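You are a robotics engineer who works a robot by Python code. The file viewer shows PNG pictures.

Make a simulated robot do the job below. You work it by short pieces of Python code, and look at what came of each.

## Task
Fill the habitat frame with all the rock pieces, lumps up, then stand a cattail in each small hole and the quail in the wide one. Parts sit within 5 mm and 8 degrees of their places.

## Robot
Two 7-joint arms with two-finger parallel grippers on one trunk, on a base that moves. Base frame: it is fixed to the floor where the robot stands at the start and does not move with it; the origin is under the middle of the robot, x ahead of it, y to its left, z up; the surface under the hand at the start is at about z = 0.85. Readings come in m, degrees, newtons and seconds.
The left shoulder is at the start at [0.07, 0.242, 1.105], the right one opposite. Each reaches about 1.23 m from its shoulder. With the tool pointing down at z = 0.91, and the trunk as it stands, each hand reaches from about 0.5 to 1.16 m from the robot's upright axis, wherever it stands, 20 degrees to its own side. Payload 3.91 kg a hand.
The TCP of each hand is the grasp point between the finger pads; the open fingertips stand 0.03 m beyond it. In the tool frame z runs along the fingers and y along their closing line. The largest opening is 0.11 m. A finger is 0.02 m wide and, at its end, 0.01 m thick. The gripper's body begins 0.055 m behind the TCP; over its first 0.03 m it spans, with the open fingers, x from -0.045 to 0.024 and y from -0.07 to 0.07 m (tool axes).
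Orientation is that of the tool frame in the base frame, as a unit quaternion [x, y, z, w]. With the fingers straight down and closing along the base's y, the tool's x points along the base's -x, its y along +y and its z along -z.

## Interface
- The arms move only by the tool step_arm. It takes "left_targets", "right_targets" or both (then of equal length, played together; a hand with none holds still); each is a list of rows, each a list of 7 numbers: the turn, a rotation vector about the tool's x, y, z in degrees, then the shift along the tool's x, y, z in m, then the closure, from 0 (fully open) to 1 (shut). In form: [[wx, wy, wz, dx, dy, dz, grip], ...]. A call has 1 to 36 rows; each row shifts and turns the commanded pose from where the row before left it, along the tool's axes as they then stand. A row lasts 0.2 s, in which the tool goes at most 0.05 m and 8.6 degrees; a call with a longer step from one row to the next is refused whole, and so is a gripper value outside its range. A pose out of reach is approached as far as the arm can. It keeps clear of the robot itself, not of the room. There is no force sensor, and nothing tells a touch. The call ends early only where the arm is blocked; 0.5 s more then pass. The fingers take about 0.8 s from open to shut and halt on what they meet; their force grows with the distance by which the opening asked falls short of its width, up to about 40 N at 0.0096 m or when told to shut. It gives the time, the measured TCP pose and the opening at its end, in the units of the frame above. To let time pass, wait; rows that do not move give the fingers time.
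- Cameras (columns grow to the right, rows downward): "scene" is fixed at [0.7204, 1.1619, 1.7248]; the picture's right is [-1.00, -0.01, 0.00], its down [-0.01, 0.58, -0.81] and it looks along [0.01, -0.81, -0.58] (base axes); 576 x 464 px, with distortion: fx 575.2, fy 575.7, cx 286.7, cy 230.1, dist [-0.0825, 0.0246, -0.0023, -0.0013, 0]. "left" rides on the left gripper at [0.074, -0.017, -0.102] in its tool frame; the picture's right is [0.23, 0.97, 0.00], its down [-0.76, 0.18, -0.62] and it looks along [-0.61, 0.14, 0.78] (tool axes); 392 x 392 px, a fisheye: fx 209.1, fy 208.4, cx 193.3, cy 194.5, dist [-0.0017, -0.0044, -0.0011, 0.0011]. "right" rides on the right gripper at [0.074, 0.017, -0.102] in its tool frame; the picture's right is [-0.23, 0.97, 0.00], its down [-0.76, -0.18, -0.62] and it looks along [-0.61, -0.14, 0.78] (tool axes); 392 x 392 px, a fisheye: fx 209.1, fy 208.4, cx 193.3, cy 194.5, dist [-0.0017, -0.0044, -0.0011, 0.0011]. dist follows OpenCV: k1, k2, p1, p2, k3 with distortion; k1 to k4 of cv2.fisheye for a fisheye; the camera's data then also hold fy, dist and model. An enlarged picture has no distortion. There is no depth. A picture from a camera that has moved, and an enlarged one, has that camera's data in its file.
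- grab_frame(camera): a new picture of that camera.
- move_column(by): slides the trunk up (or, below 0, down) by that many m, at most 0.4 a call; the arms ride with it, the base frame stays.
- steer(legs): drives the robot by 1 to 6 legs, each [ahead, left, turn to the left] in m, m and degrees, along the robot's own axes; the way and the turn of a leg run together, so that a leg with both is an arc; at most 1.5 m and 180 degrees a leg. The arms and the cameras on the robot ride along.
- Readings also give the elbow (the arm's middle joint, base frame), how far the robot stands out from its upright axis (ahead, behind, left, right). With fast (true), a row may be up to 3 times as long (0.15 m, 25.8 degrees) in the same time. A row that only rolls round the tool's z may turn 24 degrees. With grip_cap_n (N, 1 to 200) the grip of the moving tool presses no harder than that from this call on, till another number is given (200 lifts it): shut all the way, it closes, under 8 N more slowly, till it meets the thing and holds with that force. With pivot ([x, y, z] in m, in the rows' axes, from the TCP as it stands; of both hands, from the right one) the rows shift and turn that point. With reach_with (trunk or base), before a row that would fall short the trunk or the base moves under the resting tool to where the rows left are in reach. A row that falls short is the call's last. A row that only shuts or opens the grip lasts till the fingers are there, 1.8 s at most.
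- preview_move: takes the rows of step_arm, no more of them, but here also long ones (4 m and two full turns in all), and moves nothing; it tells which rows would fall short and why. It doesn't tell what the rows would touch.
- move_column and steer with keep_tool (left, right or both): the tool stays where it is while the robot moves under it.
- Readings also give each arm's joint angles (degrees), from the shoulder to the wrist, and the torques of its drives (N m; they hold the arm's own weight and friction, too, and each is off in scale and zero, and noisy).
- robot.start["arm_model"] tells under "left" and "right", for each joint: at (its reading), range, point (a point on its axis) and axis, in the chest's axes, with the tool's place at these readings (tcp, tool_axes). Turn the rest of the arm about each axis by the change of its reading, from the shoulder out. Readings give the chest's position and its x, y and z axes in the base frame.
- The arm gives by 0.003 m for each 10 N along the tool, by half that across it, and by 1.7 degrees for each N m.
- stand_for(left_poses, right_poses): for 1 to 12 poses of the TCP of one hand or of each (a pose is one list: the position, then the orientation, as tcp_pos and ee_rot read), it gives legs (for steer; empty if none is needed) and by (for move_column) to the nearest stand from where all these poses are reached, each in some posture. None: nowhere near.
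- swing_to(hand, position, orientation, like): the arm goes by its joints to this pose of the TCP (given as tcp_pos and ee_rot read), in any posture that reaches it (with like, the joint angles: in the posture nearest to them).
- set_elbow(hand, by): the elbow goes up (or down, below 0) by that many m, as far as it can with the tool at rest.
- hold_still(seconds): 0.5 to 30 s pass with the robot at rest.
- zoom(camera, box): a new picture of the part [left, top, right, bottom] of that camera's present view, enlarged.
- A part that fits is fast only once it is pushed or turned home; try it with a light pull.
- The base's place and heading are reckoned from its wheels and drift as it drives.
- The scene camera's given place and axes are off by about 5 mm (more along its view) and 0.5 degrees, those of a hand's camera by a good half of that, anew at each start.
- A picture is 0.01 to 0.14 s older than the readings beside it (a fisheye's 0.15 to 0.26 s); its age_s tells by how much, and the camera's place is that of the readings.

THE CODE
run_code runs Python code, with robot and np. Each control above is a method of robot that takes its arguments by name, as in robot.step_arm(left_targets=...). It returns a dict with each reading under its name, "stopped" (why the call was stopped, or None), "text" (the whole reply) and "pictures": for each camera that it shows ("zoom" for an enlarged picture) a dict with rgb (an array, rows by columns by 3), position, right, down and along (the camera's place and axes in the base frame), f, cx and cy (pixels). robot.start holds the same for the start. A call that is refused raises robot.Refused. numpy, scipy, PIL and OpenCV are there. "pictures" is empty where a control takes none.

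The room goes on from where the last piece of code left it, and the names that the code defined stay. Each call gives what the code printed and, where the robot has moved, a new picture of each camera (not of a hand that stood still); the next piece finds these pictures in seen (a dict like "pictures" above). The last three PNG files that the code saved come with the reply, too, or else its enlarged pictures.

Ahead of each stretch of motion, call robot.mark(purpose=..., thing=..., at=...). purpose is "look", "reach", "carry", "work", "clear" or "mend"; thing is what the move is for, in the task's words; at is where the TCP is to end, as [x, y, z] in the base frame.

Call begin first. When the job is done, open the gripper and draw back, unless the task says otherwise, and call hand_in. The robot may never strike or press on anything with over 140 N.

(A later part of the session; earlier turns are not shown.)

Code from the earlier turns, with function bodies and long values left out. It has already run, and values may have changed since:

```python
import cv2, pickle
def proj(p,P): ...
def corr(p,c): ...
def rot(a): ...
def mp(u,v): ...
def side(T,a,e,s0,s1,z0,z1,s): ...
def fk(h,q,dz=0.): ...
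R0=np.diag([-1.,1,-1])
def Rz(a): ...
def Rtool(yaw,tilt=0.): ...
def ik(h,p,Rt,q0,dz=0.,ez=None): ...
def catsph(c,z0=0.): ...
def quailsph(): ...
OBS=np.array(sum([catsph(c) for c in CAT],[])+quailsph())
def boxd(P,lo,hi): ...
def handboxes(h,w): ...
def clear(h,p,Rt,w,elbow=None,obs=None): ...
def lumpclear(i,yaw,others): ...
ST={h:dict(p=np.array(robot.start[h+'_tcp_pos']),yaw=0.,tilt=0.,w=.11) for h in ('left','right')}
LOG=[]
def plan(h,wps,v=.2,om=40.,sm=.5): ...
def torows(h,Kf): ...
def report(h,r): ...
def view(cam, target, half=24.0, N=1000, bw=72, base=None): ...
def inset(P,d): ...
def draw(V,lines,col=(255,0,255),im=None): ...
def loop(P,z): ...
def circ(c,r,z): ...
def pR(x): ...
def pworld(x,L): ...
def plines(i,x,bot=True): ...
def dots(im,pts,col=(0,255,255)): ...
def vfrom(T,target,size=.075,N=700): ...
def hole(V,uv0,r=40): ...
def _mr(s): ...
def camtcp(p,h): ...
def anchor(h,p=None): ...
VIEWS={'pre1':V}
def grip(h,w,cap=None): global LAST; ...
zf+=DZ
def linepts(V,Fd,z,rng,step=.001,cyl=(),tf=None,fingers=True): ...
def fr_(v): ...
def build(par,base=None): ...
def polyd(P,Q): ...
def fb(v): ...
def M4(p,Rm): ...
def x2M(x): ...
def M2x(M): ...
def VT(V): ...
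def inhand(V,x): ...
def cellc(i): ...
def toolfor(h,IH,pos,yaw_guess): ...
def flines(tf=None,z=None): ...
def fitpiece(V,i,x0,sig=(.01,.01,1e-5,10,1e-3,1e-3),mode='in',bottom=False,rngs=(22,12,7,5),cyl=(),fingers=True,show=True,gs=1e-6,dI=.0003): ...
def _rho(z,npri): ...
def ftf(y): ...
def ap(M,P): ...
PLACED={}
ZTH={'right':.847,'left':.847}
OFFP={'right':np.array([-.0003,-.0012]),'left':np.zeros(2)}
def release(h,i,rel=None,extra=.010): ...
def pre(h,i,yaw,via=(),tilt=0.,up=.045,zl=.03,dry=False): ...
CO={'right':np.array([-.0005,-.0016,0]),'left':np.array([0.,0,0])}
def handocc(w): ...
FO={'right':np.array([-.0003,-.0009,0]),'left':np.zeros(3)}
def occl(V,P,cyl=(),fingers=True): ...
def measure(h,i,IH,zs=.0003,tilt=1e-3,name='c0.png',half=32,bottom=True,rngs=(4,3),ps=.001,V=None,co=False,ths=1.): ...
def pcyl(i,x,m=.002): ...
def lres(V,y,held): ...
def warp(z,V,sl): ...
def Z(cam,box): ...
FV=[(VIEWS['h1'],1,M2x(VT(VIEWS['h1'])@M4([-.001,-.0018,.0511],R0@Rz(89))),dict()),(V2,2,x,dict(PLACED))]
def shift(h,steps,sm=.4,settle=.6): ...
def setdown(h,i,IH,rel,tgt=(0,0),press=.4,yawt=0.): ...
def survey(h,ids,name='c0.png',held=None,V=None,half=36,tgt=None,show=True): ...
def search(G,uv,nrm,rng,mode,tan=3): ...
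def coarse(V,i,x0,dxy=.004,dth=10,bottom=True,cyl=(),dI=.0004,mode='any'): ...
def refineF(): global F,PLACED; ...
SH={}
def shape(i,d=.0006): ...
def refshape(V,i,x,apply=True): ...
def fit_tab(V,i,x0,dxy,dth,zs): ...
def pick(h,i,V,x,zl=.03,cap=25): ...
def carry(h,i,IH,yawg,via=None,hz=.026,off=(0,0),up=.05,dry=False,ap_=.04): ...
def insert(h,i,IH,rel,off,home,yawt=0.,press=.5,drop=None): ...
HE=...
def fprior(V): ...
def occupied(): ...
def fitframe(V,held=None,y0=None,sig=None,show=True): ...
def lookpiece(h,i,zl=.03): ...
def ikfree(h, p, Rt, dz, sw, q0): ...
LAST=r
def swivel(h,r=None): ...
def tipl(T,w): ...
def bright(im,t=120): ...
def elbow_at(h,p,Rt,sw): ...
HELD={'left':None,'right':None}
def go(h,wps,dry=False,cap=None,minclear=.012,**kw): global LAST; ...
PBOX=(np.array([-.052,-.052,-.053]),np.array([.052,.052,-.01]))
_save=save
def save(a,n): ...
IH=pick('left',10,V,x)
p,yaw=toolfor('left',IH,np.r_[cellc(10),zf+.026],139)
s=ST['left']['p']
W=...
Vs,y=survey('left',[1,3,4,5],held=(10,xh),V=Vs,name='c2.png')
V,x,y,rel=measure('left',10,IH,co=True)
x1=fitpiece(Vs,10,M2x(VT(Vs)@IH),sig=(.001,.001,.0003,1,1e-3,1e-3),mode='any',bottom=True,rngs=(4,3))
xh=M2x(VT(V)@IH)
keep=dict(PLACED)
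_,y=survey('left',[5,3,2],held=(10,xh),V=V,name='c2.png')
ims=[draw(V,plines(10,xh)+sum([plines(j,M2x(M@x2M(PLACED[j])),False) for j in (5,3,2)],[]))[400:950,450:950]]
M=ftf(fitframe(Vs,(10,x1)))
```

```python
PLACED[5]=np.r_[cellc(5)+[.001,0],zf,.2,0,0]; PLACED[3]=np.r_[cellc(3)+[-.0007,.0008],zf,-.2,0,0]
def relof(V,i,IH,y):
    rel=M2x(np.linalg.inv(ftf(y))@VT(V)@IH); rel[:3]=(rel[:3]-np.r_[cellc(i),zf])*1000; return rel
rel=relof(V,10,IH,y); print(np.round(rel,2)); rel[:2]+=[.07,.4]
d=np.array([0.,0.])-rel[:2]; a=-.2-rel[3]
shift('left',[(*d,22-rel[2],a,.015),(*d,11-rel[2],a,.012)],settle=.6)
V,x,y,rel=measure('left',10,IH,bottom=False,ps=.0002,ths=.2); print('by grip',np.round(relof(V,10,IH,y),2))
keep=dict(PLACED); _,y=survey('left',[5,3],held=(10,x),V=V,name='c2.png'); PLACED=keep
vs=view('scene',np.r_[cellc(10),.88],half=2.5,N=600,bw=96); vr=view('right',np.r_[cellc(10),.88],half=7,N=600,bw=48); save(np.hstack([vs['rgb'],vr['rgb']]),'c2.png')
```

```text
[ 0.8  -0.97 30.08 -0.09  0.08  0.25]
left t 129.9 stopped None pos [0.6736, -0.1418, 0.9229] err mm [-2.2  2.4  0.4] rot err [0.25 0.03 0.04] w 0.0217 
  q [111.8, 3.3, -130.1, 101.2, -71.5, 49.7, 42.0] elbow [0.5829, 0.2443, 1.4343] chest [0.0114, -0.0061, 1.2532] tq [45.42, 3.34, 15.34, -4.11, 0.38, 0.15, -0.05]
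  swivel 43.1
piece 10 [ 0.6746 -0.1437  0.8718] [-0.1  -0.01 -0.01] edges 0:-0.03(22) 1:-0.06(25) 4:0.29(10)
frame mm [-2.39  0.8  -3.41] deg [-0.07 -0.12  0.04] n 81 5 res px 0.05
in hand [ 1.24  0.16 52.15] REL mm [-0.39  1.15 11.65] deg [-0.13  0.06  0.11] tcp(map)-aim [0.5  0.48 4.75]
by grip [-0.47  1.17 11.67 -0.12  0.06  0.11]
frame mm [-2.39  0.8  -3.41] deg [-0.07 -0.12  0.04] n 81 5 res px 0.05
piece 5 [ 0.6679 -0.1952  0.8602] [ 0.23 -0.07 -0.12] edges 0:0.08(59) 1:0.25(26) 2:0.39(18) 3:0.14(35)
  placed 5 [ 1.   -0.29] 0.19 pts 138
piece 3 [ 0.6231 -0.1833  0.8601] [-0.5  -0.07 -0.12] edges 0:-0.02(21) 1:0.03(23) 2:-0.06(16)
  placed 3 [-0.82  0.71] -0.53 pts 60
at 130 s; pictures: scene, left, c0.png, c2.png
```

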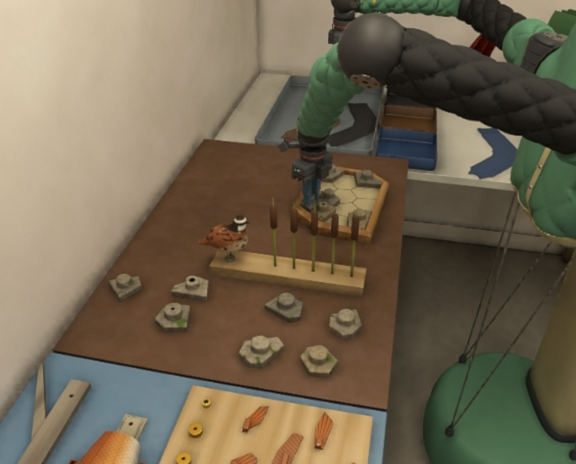

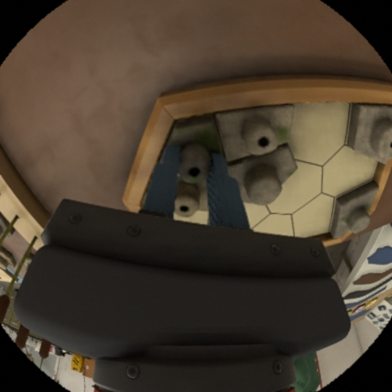

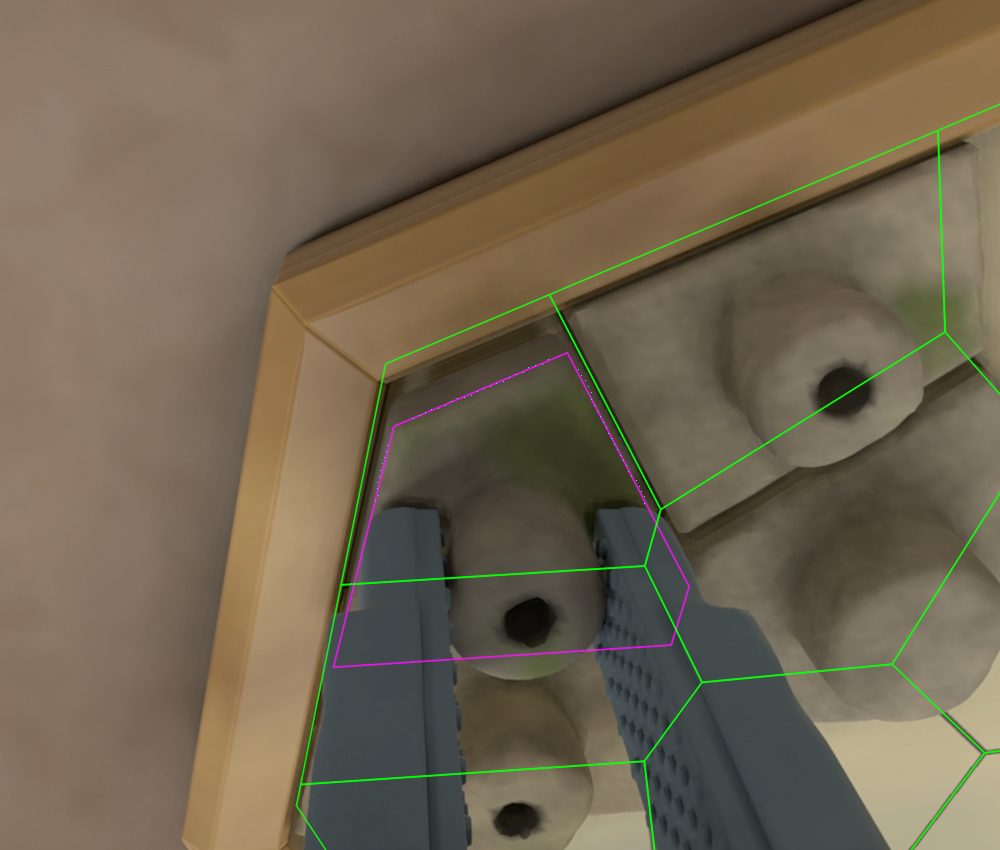

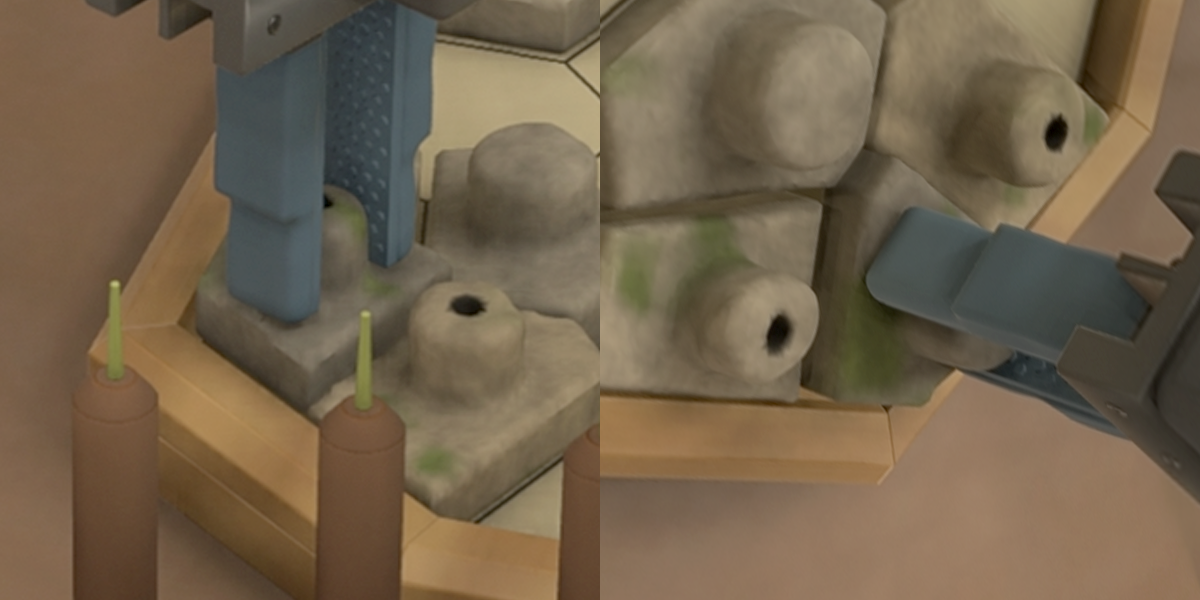

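```python
shift('left',[(.45,-1.2,-.5,0,.003),(.45,-1.2,-5.5,0,.008)],settle=.5)
V,x,y,rel=measure('left',10,IH,bottom=False,ps=.0004,ths=.4)
vs=view('scene',np.r_[cellc(10),.88],half=2.5,N=600,bw=96); vr=view('right',np.r_[cellc(10),.88],half=7,N=600,bw=48); save(np.hstack([vs['rgb'],vr['rgb']]),'c0.png')
```

```text
left t 132.0 stopped None pos [0.6752, -0.1449, 0.9172] err mm [-1.   0.5  0.2] rot err [0.25 0.03 0.04] w 0.0217 
  q [111.3, 3.0, -130.3, 100.7, -71.7, 49.6, 42.1] elbow [0.5803, 0.2417, 1.4264] chest [0.0114, -0.0061, 1.2532] tq [45.84, 3.84, 15.42, -4.29, 0.38, 0.1, -0.06]
  swivel 42.7
piece 10 [ 0.6757 -0.1452  0.8662] [-0.06  0.03  0.01] edges 0:-0.02(22) 1:0.06(25) 4:0.20(10)
frame mm [-2.15  1.3  -2.89] deg [ 0.   -0.17  0.06] n 64 4 res px 0.07
in hand [ 1.51 -0.07 52.15] REL mm [ 0.55 -0.91  5.42] deg [-0.12  0.03  0.18] tcp(map)-aim [ 0.71 -0.35  4.03]
at 132 s; pictures: scene, left, c0.png
```

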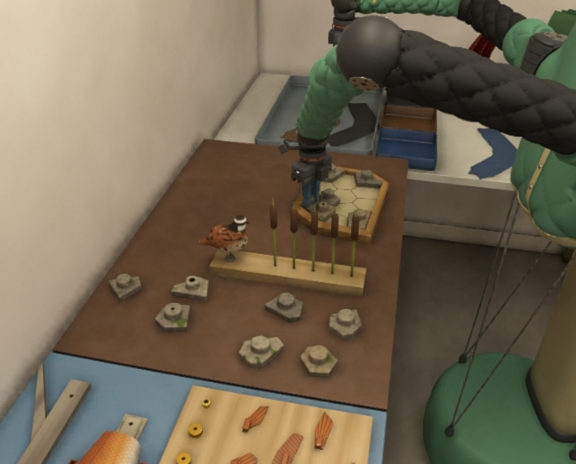

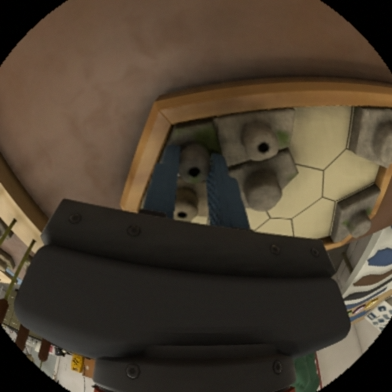

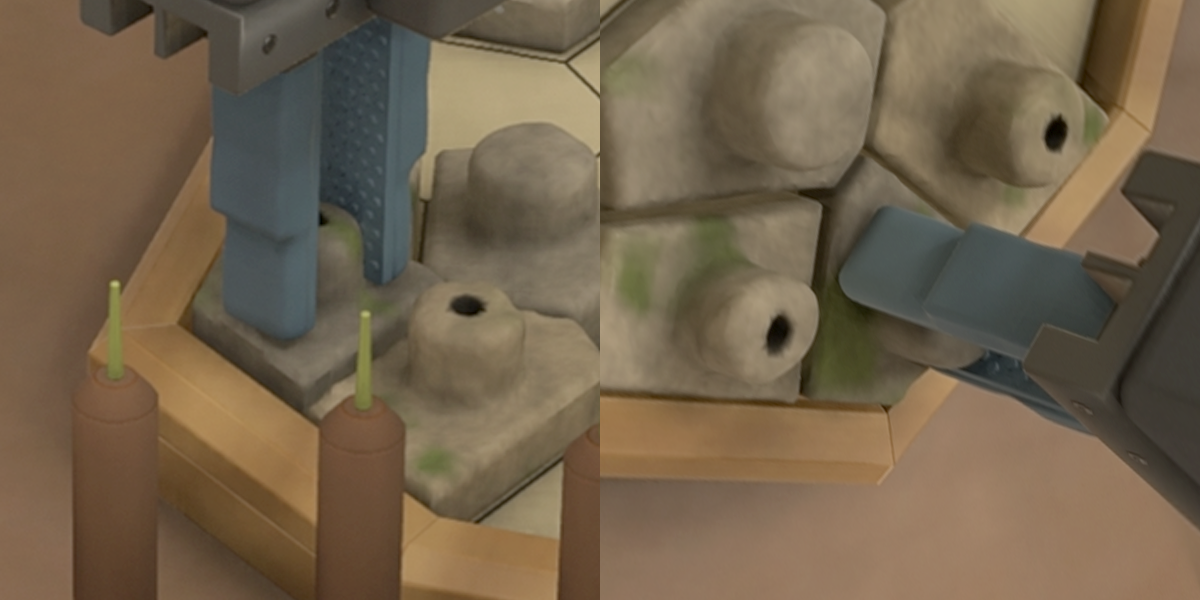

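```python
shift('left',[(-.2,.4,-6.0,0,.012)],settle=.3)
V,x,y,rel=measure('left',10,IH,bottom=False,ps=.0004,ths=.4,name='c2.png')
assert abs(rel[2])<1.5
release('left',10,rel,extra=.008); HELD['left']=None
HE['left']=dict(t=np.zeros(2),w=np.array([-.001,.0005,-.0025]),r=rot(np.radians(-139))@np.array([0,-.18]),rz=.06,sig=[.0025,.0025,.0012,.17,.17,.2])
OFFP['left']=np.array([0,.0005])
V,x=pre('left',7,-8,tilt=-18,up=.06,via=[dict(p=[.76,-.04,1.11],yaw=105),dict(p=[.95,.12,1.09],yaw=30,tilt=-10),dict(p=[1.06,.175,1.0],yaw=-8,tilt=-18)])
```

```text
left t 133.5 stopped None pos [0.6737, -0.1438, 0.9141] err mm [-2.3  1.2  3.1] rot err [ 0.11 -0.04  0.04] w 0.0217 
  q [111.0, 2.8, -130.5, 100.6, -72.0, 49.4, 42.3] elbow [0.5805, 0.2412, 1.4286] chest [0.0109, -0.0055, 1.2533] tq [40.91, 0.49, 14.12, -2.26, 0.58, -0.4, -0.11]
  swivel 43.2
piece 10 [ 0.6756 -0.1443  0.8609] [-0.08  0.12 -0.07] edges 0:-0.01(22) 1:0.08(25) 4:0.37(10)
frame mm [-2.11  2.64 -4.39] deg [-0.05 -0.15  0.  ] n 59 4 res px 0.04
in hand [ 1.67  0.33 52.14] REL mm [ 0.32 -1.24  1.67] deg [-0.08  0.16  0.08] tcp(map)-aim [ 0.73 -0.8   6.26]
Traceback (most recent call last):
  File "code61", line 4, in <module>
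    assert abs(rel[2])<1.5
           ^^^^^^^^^^^^^^^
AssertionError
at 134 s; pictures: scene, left, c2.png
```

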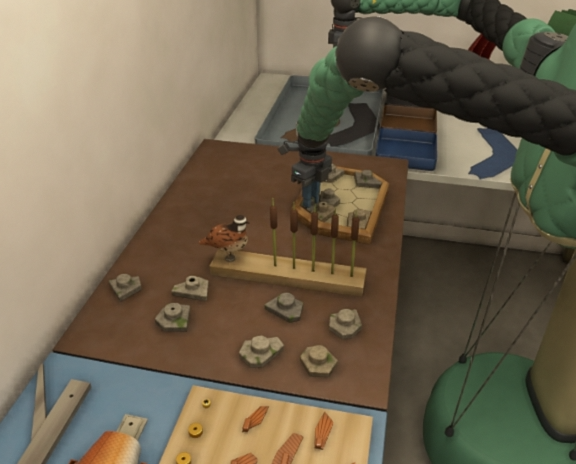

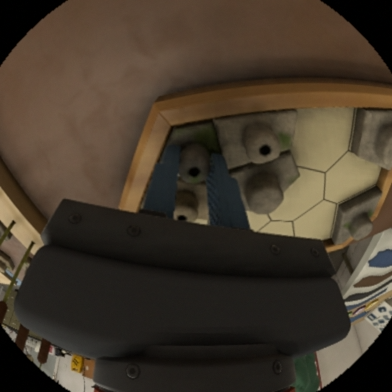

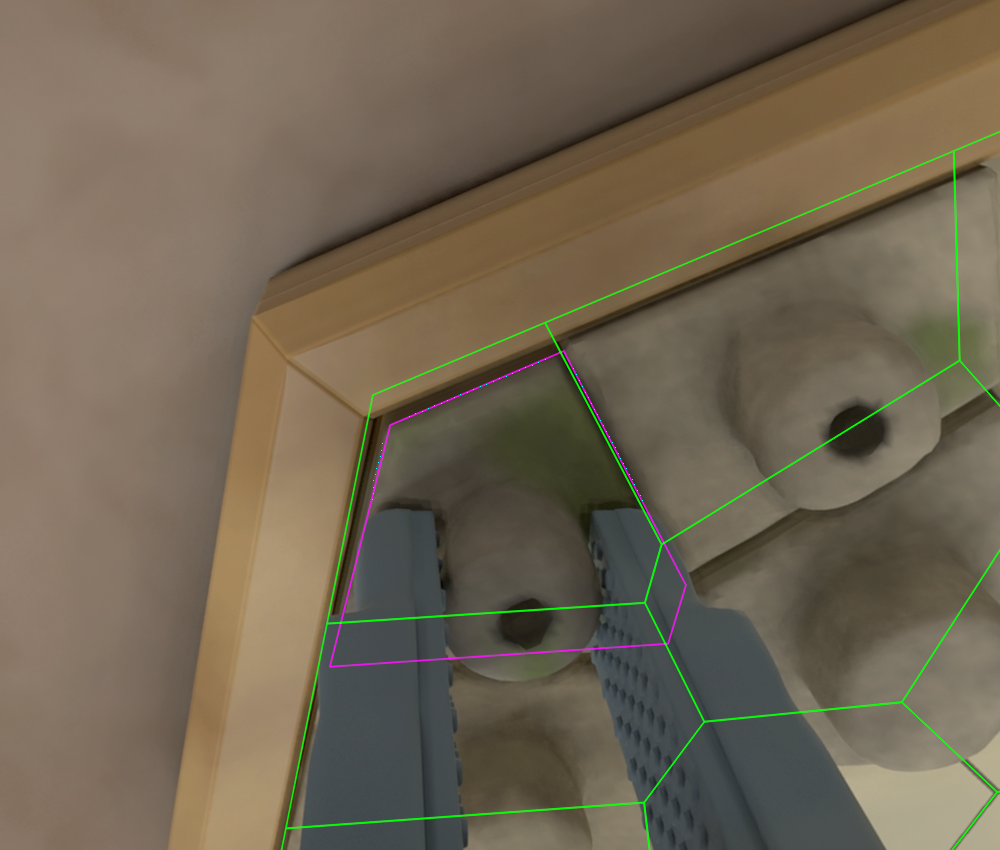

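```python
ZTH['left']=.8446
release('left',10,np.array([.2,-.7,0,0]),extra=.008); HELD['left']=None
HE['left']=dict(t=np.zeros(2),w=np.array([-.001,.0005,-.0032]),r=rot(np.radians(-139))@np.array([0,-.18]),rz=.06,sig=[.0025,.0025,.0012,.17,.17,.2])
OFFP['left']=np.array([0,.0005])
V,x=pre('left',7,-8,tilt=-18,up=.06,via=[dict(p=[.76,-.04,1.11],yaw=105),dict(p=[.95,.12,1.09],yaw=30,tilt=-10),dict(p=[1.06,.175,1.0],yaw=-8,tilt=-18)])
vs=view('scene',[.62,-.2,.88],half=5.5,N=700,bw=96); vr=view('right',[.62,-.2,.88],half=19,N=700,bw=56); save(np.hstack([vs['rgb'],vr['rgb']]),'c1.png')
```

```text
left t 134.4 stopped None pos [0.6742, -0.1461, 0.9123] err mm [-1.8 -1.1  1.3] rot err [ 0.04  0.11 -0.22] w 0.0298 
  q [110.9, 2.8, -130.4, 100.6, -71.9, 49.4, 42.2] elbow [0.5842, 0.2383, 1.425] chest [0.0088, -0.0056, 1.2525] tq [41.56, 2.46, 12.43, -4.34, 0.15, -0.13, 0.05]
rows 28 clear [0.071 0.032 1.   ] at rows [14 25  0] every row is in reach
left t 140.5 stopped None pos [1.0985, 0.178, 0.9277] err mm [ 0.1  0.7 -0.3] rot err [0.23 0.12 0.03] w 0.0566 
  q [91.2, 19.7, -112.6, 51.3, -82.8, 56.6, -155.3] elbow [0.5904, 0.3941, 1.2511] chest [0.0122, -0.0041, 1.2541] tq [57.57, -0.28, 15.09, -4.03, 0.31, -0.2, -0.07]
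  swivel 21.6
piece 7 [1.1074 0.1778 0.8454] [-37.63  -0.    -0.  ] edges 0:0.02(35) 1:0.50(29) 2:0.33(54) 3:0.14(20) 11:-0.31(29) 12:-0.17(54)
shape 7 [  1.1068   0.1777   0.8454 -37.5781] {'B14-B17': [0.93, 0.44], 'B17-B15': [0.0, 0.0]} res 0.054
piece 7 [1.1074 0.1777 0.8451] [-37.47  -0.    -0.  ] edges 0:-0.02(34) 1:0.37(29) 2:0.30(55) 3:-0.09(21) 11:-0.46(29) 12:-0.18(55)
piece minus tcp mm [  9.5  -0.6 -83.1] map diff [2.3 1.9]
at 140 s; pictures: scene, left, c0.png, c1.png
```

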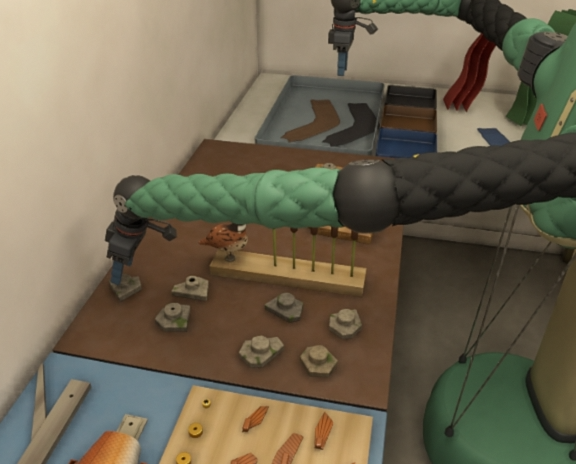

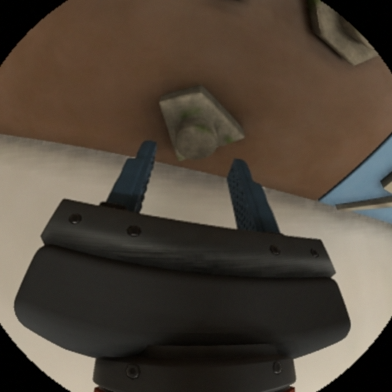

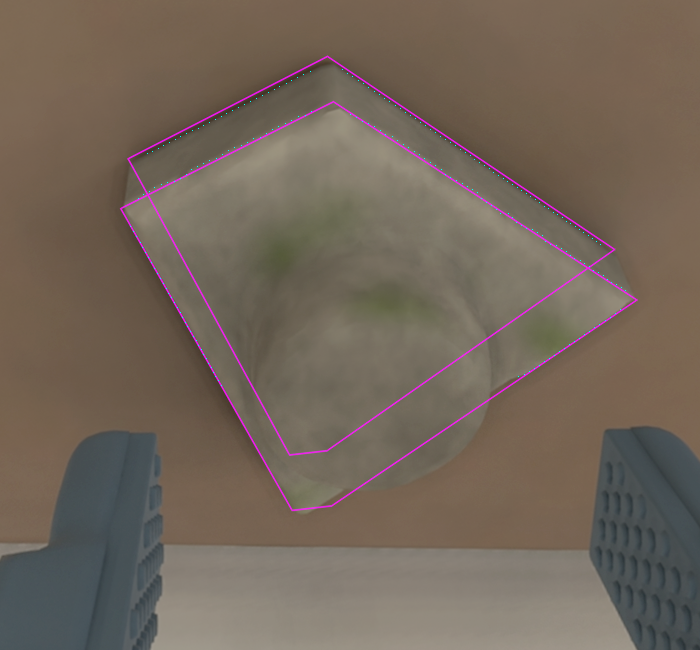

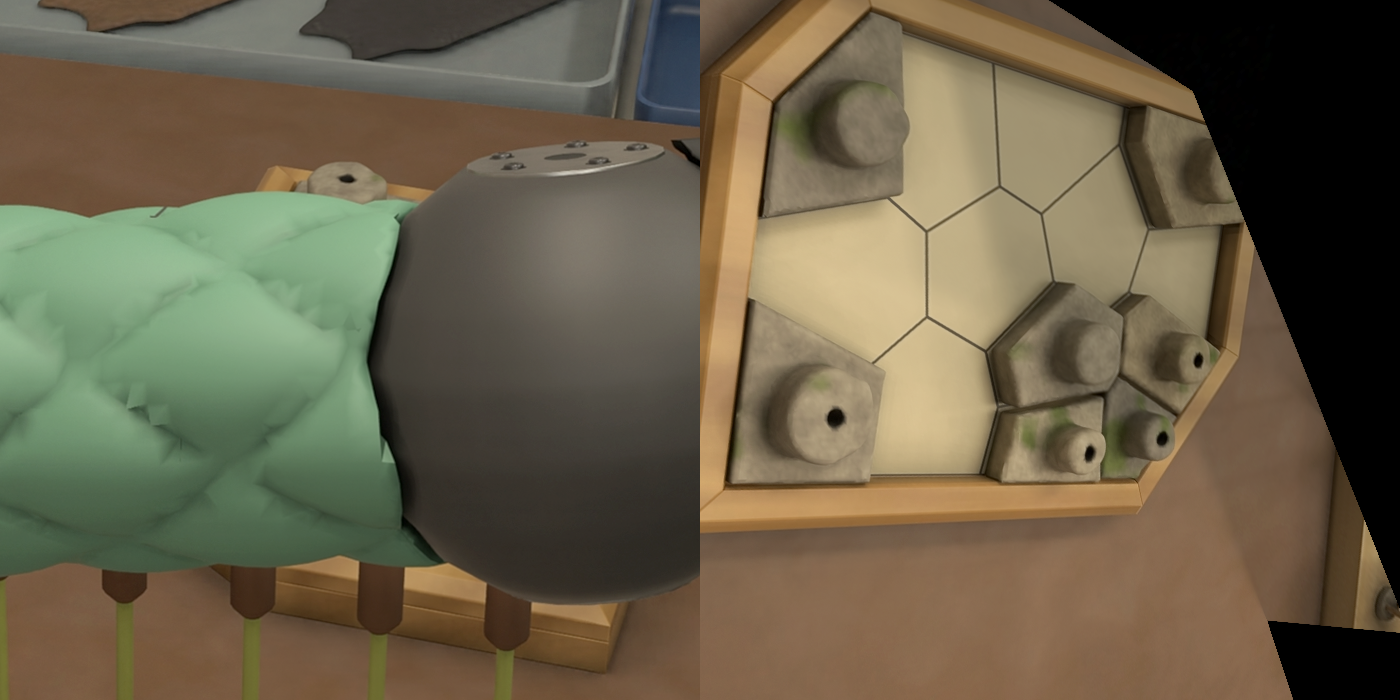

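```python
def hover(h,i,IH,ids=(),name='c0.png'):
    V,x,y,rel=measure(h,i,IH,name=name,ps=.0004,ths=.4); FV.append((V,i,x,dict(PLACED))); r0=relof(V,i,IH,y); print('by grip',np.round(r0,2))
    return V,x,y,rel,r0
IH=pick('left',7,V,x); HELD['left']=PBOX
carry('left',7,IH,29,via=[dict(p=[1.0,.15,1.09]),dict(p=[.80,0.0,1.12],yaw=12),dict(p=[.65,-.08,1.04],yaw=27)],hz=.022,off=(.5,-.5))
V,x,y,rel,r0=hover('left',7,IH)
```

```text
left t 141.6 stopped None pos [1.0997, 0.1783, 0.9002] err mm [-1.7  0.8  2.2] rot err [0.23 0.12 0.03] w 0.0566 
  q [90.1, 18.6, -114.1, 49.4, -81.4, 55.0, -156.4] elbow [0.5941, 0.3841, 1.2349] chest [0.0113, -0.0043, 1.2471] tq [55.6, -0.58, 13.84, -4.52, 0.2, -0.33, -0.07]
  swivel 23.2
piece 7 [1.1071 0.1778 0.8421] [-37.79  -0.    -0.  ] edges 0:-0.07(34) 1:0.40(24) 2:0.39(55) 3:0.03(2) 11:-0.12(29) 12:-0.23(55)
left t 143.4 stopped None pos [1.0997, 0.1789, 0.9002] err mm [-1.7  1.4  2.2] rot err [ 0.1  -0.01  0.  ] w 0.0326 
  q [90.1, 18.8, -114.1, 49.6, -81.5, 54.8, -156.3] elbow [0.5954, 0.384, 1.2338] chest [0.0109, -0.0044, 1.2471] tq [54.36, -1.59, 13.17, -3.39, 0.38, 0.16, -0.08]
piece 7 [1.1064 0.1776 0.8453] [-37.93  -0.09  -0.05] edges 0:0.09(18) 1:0.39(28) 2:0.34(55) 3:0.10(8) 11:-0.32(29) 12:-0.13(55)
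z [0.9002 0.898  0.8997 0.9004 0.9002] in hand [10.25  0.89 54.62]
rows 30 clear [0.076 0.029 0.036] at rows [ 0  0 12] every row is in reach
left t 149.5 stopped None pos [0.6021, -0.0909, 0.9411] err mm [0.3 0.3 1.6] rot err [0.1  0.27 0.09] w 0.0326 
  q [109.0, 9.4, -122.5, 117.4, -99.8, 68.7, -42.0] elbow [0.5858, 0.3006, 1.4057] chest [0.0104, -0.0057, 1.2473] tq [42.12, 1.7, 16.61, -0.63, 0.2, 0.44, -0.04]
  swivel 32.9
piece 7 [ 0.6072 -0.0863  0.8864] [ 0.04  0.22 -0.02] edges 0:0.01(18) 1:0.26(25) 2:0.13(52) 3:0.06(8) 11:-0.29(29) 12:-0.11(55)
frame mm [ 1.09  2.18 -1.46] deg [-0.11  0.1   0.07] n 98 3 res px 0.17
in hand [10.21  0.84 54.67] REL mm [-0.82 -2.15 24.67] deg [-0.03  0.33 -0.12] tcp(map)-aim [-1.32 -1.94  3.68]
by grip [-0.9  -2.14 24.7   0.05  0.33 -0.12]
at 150 s; pictures: scene, left, c1.png, c0.png
```

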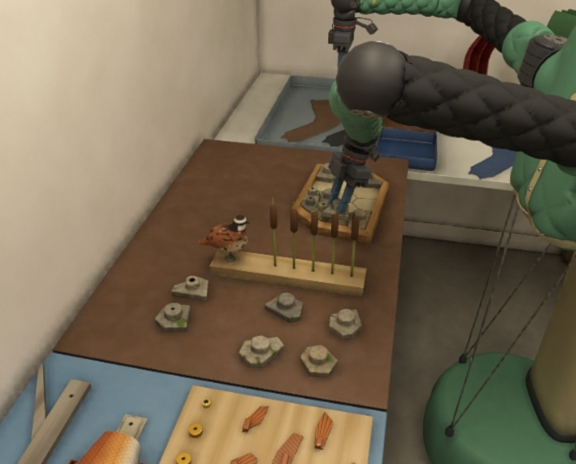

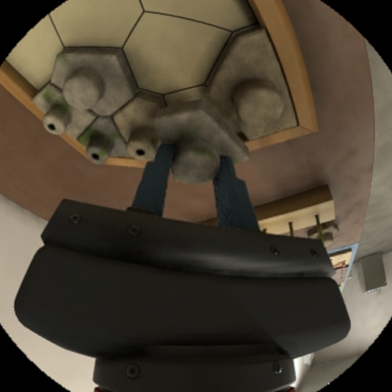

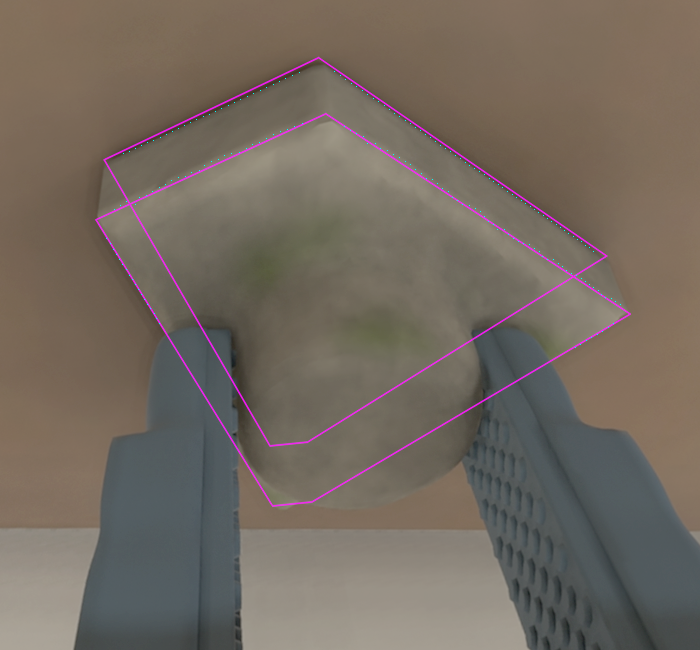

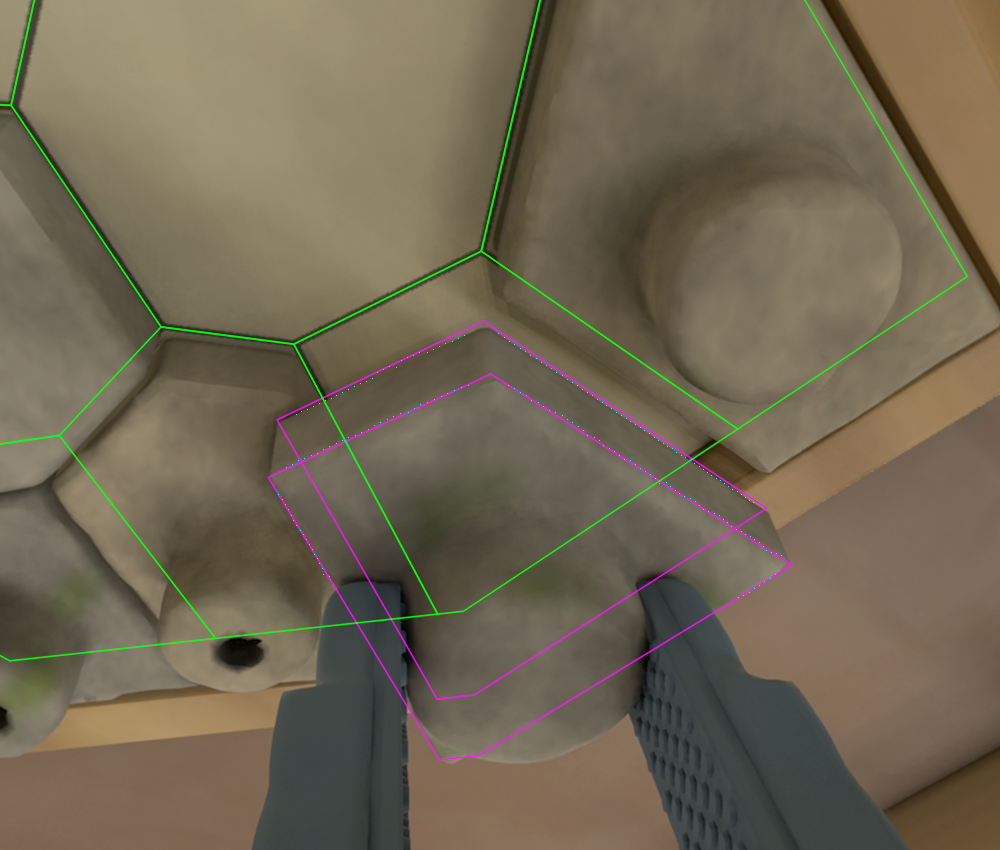

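```python
def scv(tgt,half=5.5,N=1000):
    V=view('scene',tgt,half=half,N=N,bw=96); V=corr(V,'s'); return V
def fitframe_static(V,held=None):
    return fitframe(V,held,y0=np.zeros(6),sig=np.array([.002,.002,.0005,.1,.1,.3])) if V['cam']=='scene' else fitframe(V,held)
def relx(i,rel): return np.r_[np.r_[cellc(i),zf]+rel[:3]/1000,rel[3:]]
Vb=view('left',ST['left']['p']+[-.04,-.05,-.07],half=40,N=1700); xh=M2x(VT(Vb)@IH); yb=fitframe(Vb,(7,xh)); print(np.round(relof(Vb,7,IH,yb),2))
rel=relof(Vb,7,IH,yb)
vr=view('right',[.59,-.17,.87],half=17,N=1200,bw=44); yr=fitframe_static(vr,(7,relx(7,rel)))
vs=scv([.59,-.17,.87],half=4.5); ys=fitframe_static(vs,(7,relx(7,rel)))
ims=[]
for v,yy in ((vr,yr),(vs,ys)):
    M=ftf(yy); xx=M2x(M@x2M(relx(7,rel))); c=proj(v,xx[:3]+[0,0,.01]).astype(int); im=draw(v,plines(7,xx),im=draw(v,flines(lambda P:ap(M,P)),(0,255,0)))
    im=cv2.getRectSubPix(im,(440,440),(float(c[0]),float(c[1]))); ims.append(cv2.resize(im,None,fx=1.7,fy=1.7,interpolation=cv2.INTER_CUBIC))
save(np.hstack(ims),'c0.png')
```

```text
frame mm [ 1.34  2.42 -2.05] deg [-0.21  0.14  0.07] n 257 9 res px 0.12
[-1.18 -2.42 25.5   0.06  0.43 -0.16]
frame mm [-1.   -0.58 -1.83] deg [-0.08  0.32  0.13] n 350 10 res px 0.06
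frame mm [-0.22  0.6  -0.03] deg [-0.01 -0.03 -0.01] n 173 8 res px 0.07
at 150 s; pictures: c0.png
```

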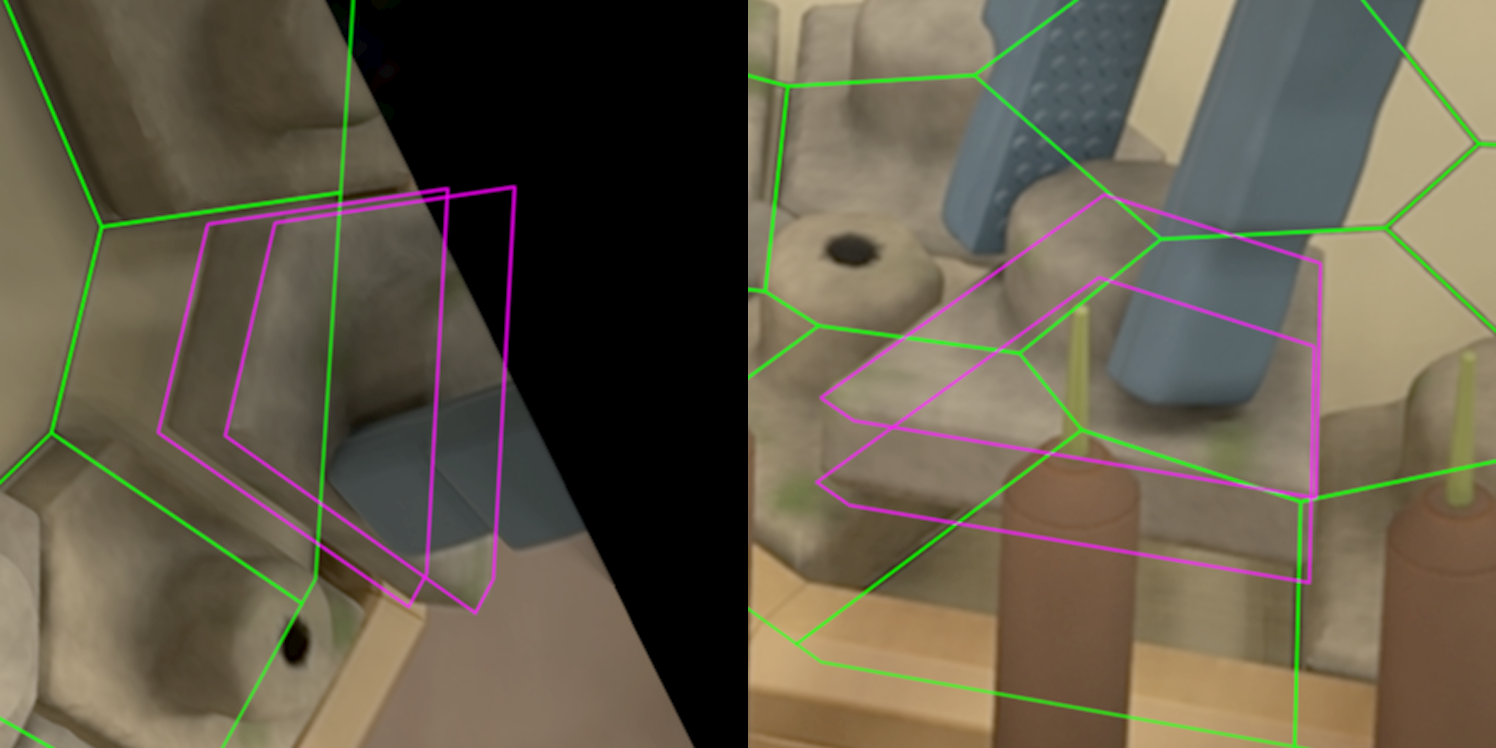

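```python
def slide_ih(V,IH,t):
    T=VT(V); X=T@IH; d=V['position']-(X[:3,3]+[0,0,.008]); X[:3,3]+=d/np.linalg.norm(d)*t; return np.linalg.inv(T)@X
IH=slide_ih(Vb,IH,.0021); rel=relof(Vb,7,IH,yb); print(np.round(rel,2))
SH.pop(7); refshape(VIEWS['pre7'],7,np.array([1.1055,.178,.8468,-37.5,0,0]))
def ext(i,rel,name='c2.png'):
    vr=view('right',[.59,-.2,.87],half=19,N=1300,bw=44); yr=fitframe(vr,(i,relx(i,rel)),y0=YR,sig=np.array([.0005,.0005,.0005,.05,.05,.1]),show=False)
    vs=scv([.59,-.2,.87],half=5,N=1100); ys=fitframe(vs,(i,relx(i,rel)),y0=YS,sig=np.array([.0005,.0005,.0002,.02,.02,.1]),show=False); ims=[]
    for v,yy in ((vr,yr),(vs,ys)):
        M=ftf(yy); xx=M2x(M@x2M(relx(i,rel))); c=proj(v,xx[:3]+[0,0,.01]); v2=dict(v); k=1.6
        v2['rgb']=cv2.warpAffine(v['rgb'],np.array([[k,0,350-k*c[0]],[0,k,300-k*c[1]]]),(700,600),flags=cv2.INTER_CUBIC); v2['f']*=k; v2['cx']=k*(v['cx']-c[0])+350; v2['cy']=k*(v['cy']-c[1])+300
        im=v2['rgb']
        for L in plines(i,xx):
            for a,b in zip(L,L[1:]): dots(im,np.clip(proj(v2,np.linspace(a,b,int(np.linalg.norm(b-a)/.001)+2)),0,[699,599]),(255,0,255))
        ims.append(im)
    save(np.hstack(ims),name); return vr,yr,vs,ys
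YR,YS=yr.copy(),ys.copy()
rel[:2]+=[.2,0]; d=np.array([.1,.3])-rel[:2]; a=-rel[3]
shift('left',[(*d,21-rel[2],a,.015),(*d,11-rel[2],a,.012)],settle=.6)
Vb=view('left',ST['left']['p']+[-.04,-.05,-.07],half=40,N=1700); xh=M2x(VT(Vb)@IH); yb=fitframe(Vb,(7,xh)); rel=relof(Vb,7,IH,yb); print(np.round(rel,2))
M=ftf(yb); c=proj(Vb,xh[:3]).astype(int); save(draw(Vb,plines(7,xh),im=draw(Vb,flines(lambda P:ap(M,P)),(0,255,0)))[c[1]-400:c[1]+300,c[0]-450:c[0]+450],'c0.png')
_=ext(7,rel)
```

```text
[-2.27 -3.33 27.04  0.06  0.43 -0.16]
shape 7 [  1.1062   0.1779   0.8466 -37.8018] {'B14-B17': [0.34, 0.63], 'B17-B15': [0.0, 0.0]} res 0.087
left t 152.0 stopped None pos [0.6015, -0.0878, 0.9255] err mm [-2.5 -0.2  2. ] rot err [0.1  0.27 0.16] w 0.0326 
  q [107.8, 9.3, -123.4, 117.1, -101.4, 68.2, -41.4] elbow [0.5904, 0.2982, 1.3901] chest [0.0104, -0.0057, 1.2473] tq [42.39, 1.55, 16.54, -0.24, 0.22, 0.46, -0.02]
  swivel 32.4
frame mm [ 2.22  2.77 -1.68] deg [-0.17 -0.03 -0.02] n 215 8 res px 0.22
[-2.   -0.24 10.1   0.09  0.36  0.02]
at 152 s; pictures: scene, left, c0.png, c2.png
```

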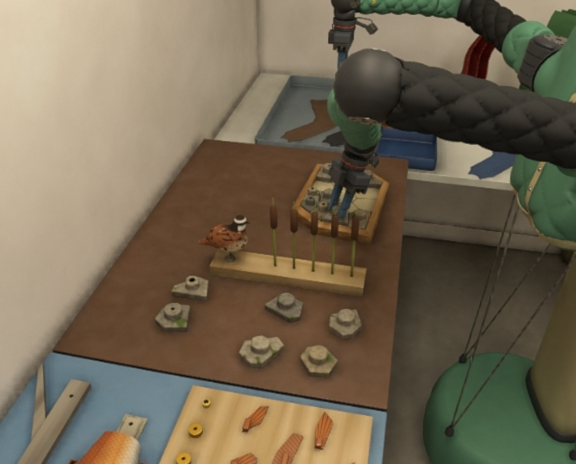

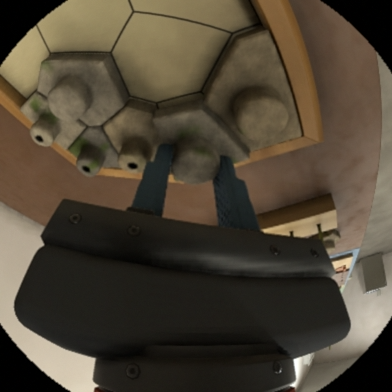

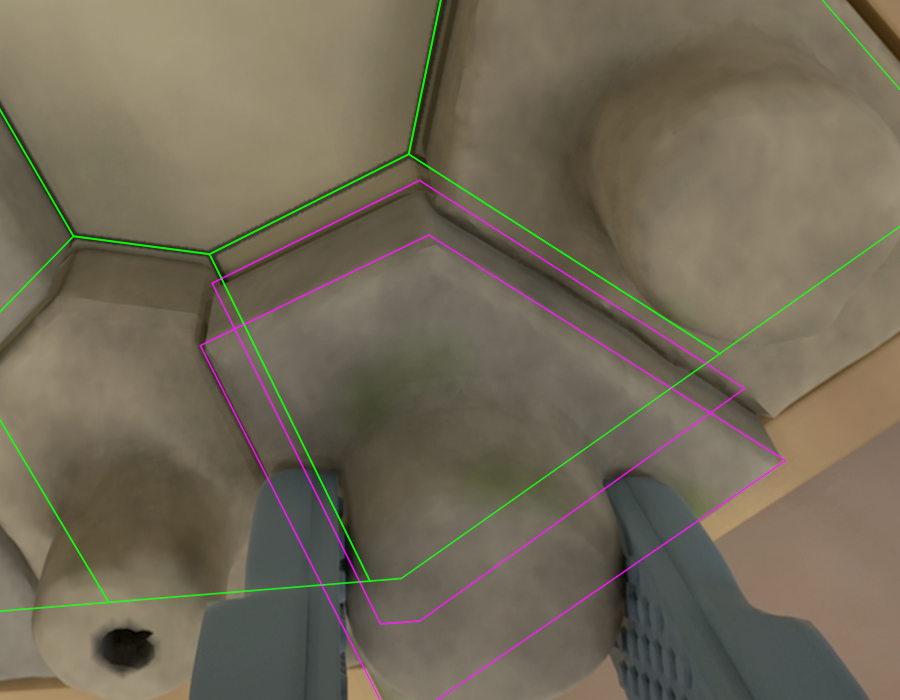

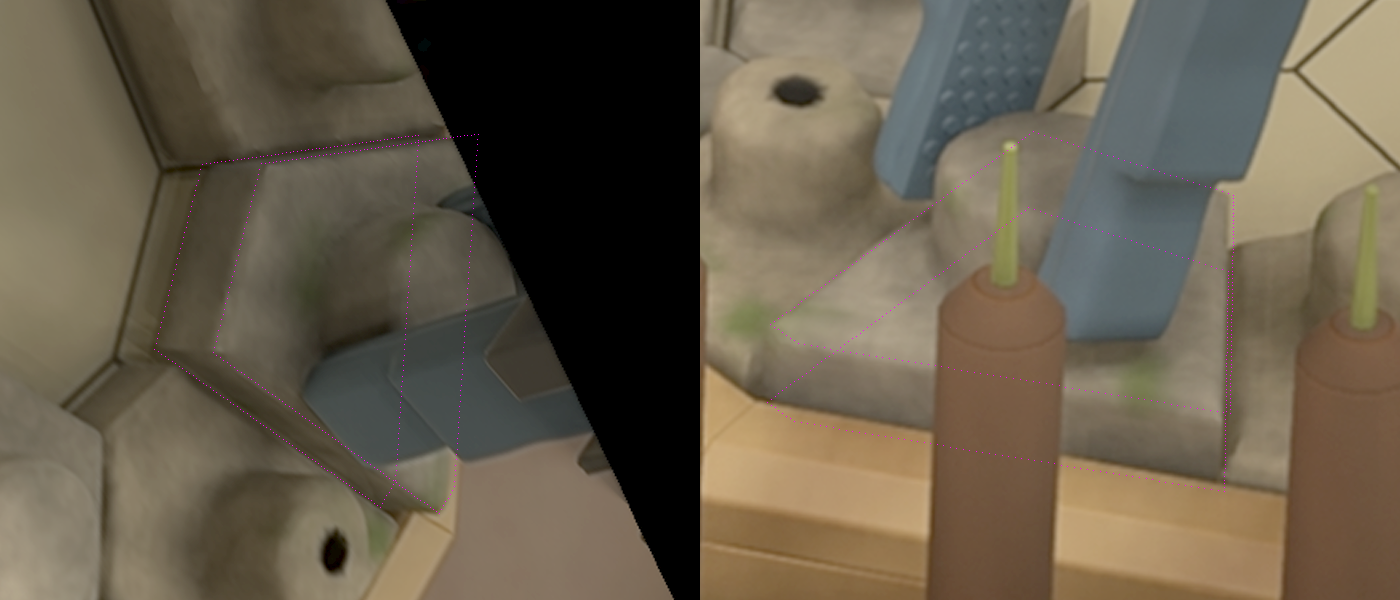

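```python
shift('left',[(1.0,.3,-5,0,.012),(1.0,.3,-10.3,0,.01)],settle=.3)
Vb=view('left',ST['left']['p']+[-.04,-.05,-.07],half=40,N=1700); xh=M2x(VT(Vb)@IH); yb=fitframe(Vb,(7,xh)); rel=relof(Vb,7,IH,yb); print(np.round(rel,2))
_=ext(7,np.r_[0,0,0,0,0,0.])
assert LAST['left_tcp_pos'][2]<.918
release('left',7,np.zeros(6),extra=.007); HELD['left']=None
ZTH['left']=.8455
V,x=pre('left',9,50,tilt=0,up=.06,via=[dict(p=[.68,-.04,1.12],tilt=-10),dict(p=[.85,.15,1.13],yaw=42,tilt=0),dict(p=[.96,.265,1.03],yaw=50)])
```

```text
left t 153.9 stopped None pos [0.6033, -0.0865, 0.9153] err mm [-1.7  0.8  2.1] rot err [0.16 0.05 0.15] w 0.0326 
  q [107.1, 9.3, -123.9, 116.8, -102.4, 67.9, -41.1] elbow [0.5905, 0.2989, 1.3861] chest [0.01, -0.0059, 1.2473] tq [40.39, 2.36, 14.12, 0.42, 0.24, 0.48, -0.1]
  swivel 32.6
frame mm [ 2.11  2.97 -2.3 ] deg [-0.17  0.01 -0.12] n 141 5 res px 0.22
[-0.89  0.85  1.15  0.11  0.25 -0.19]
left t 154.7 stopped None pos [0.6038, -0.0863, 0.9155] err mm [-1.2  1.   2.3] rot err [0.05 0.02 0.13] w 0.0397 
  q [107.1, 9.3, -123.9, 116.9, -102.4, 67.9, -41.1] elbow [0.5914, 0.2997, 1.3846] chest [0.009, -0.0055, 1.247] tq [39.27, 1.1, 13.53, -0.07, 0.36, 0.31, -0.08]
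rows 25 clear [0.035 0.117 1.   ] at rows [12 22  0] every row is in reach
left t 160.3 stopped None pos [0.9718, 0.276, 0.9301] err mm [-3.2  1.3  2.1] rot err [ 0.01  0.26 -0.1 ] w 0.0587 
  q [97.8, 31.8, -119.2, 68.6, -73.9, 69.3, -97.9] elbow [0.5458, 0.4989, 1.2904] chest [0.0108, -0.0033, 1.2465] tq [51.7, -2.01, 17.24, -4.28, 0.38, 0.11, -0.13]
  swivel 24.8
piece 9 [0.9721 0.2748 0.8459] [-160.96   -0.     -0.  ] edges 0:0.16(62) 1:-0.32(28) 2:0.13(18) 3:0.42(21) 4:-0.02(23) 5:-0.17(28) 15:-0.59(14)
shape 9 [   0.9726    0.2748    0.8456 -160.8685] {'B3-B4': [0.09, -0.12]} res 0.118
piece 9 [0.9722 0.2749 0.8457] [-160.83   -0.     -0.  ] edges 0:0.14(62) 1:-0.24(28) 2:0.12(18) 3:0.41(21) 4:0.00(23) 5:-0.15(28) 15:-0.54(16)
piece minus tcp mm [  0.8  -0.6 -84.6] map diff [-2.9  0.6]
at 160 s; pictures: scene, left, c2.png, c0.png
```

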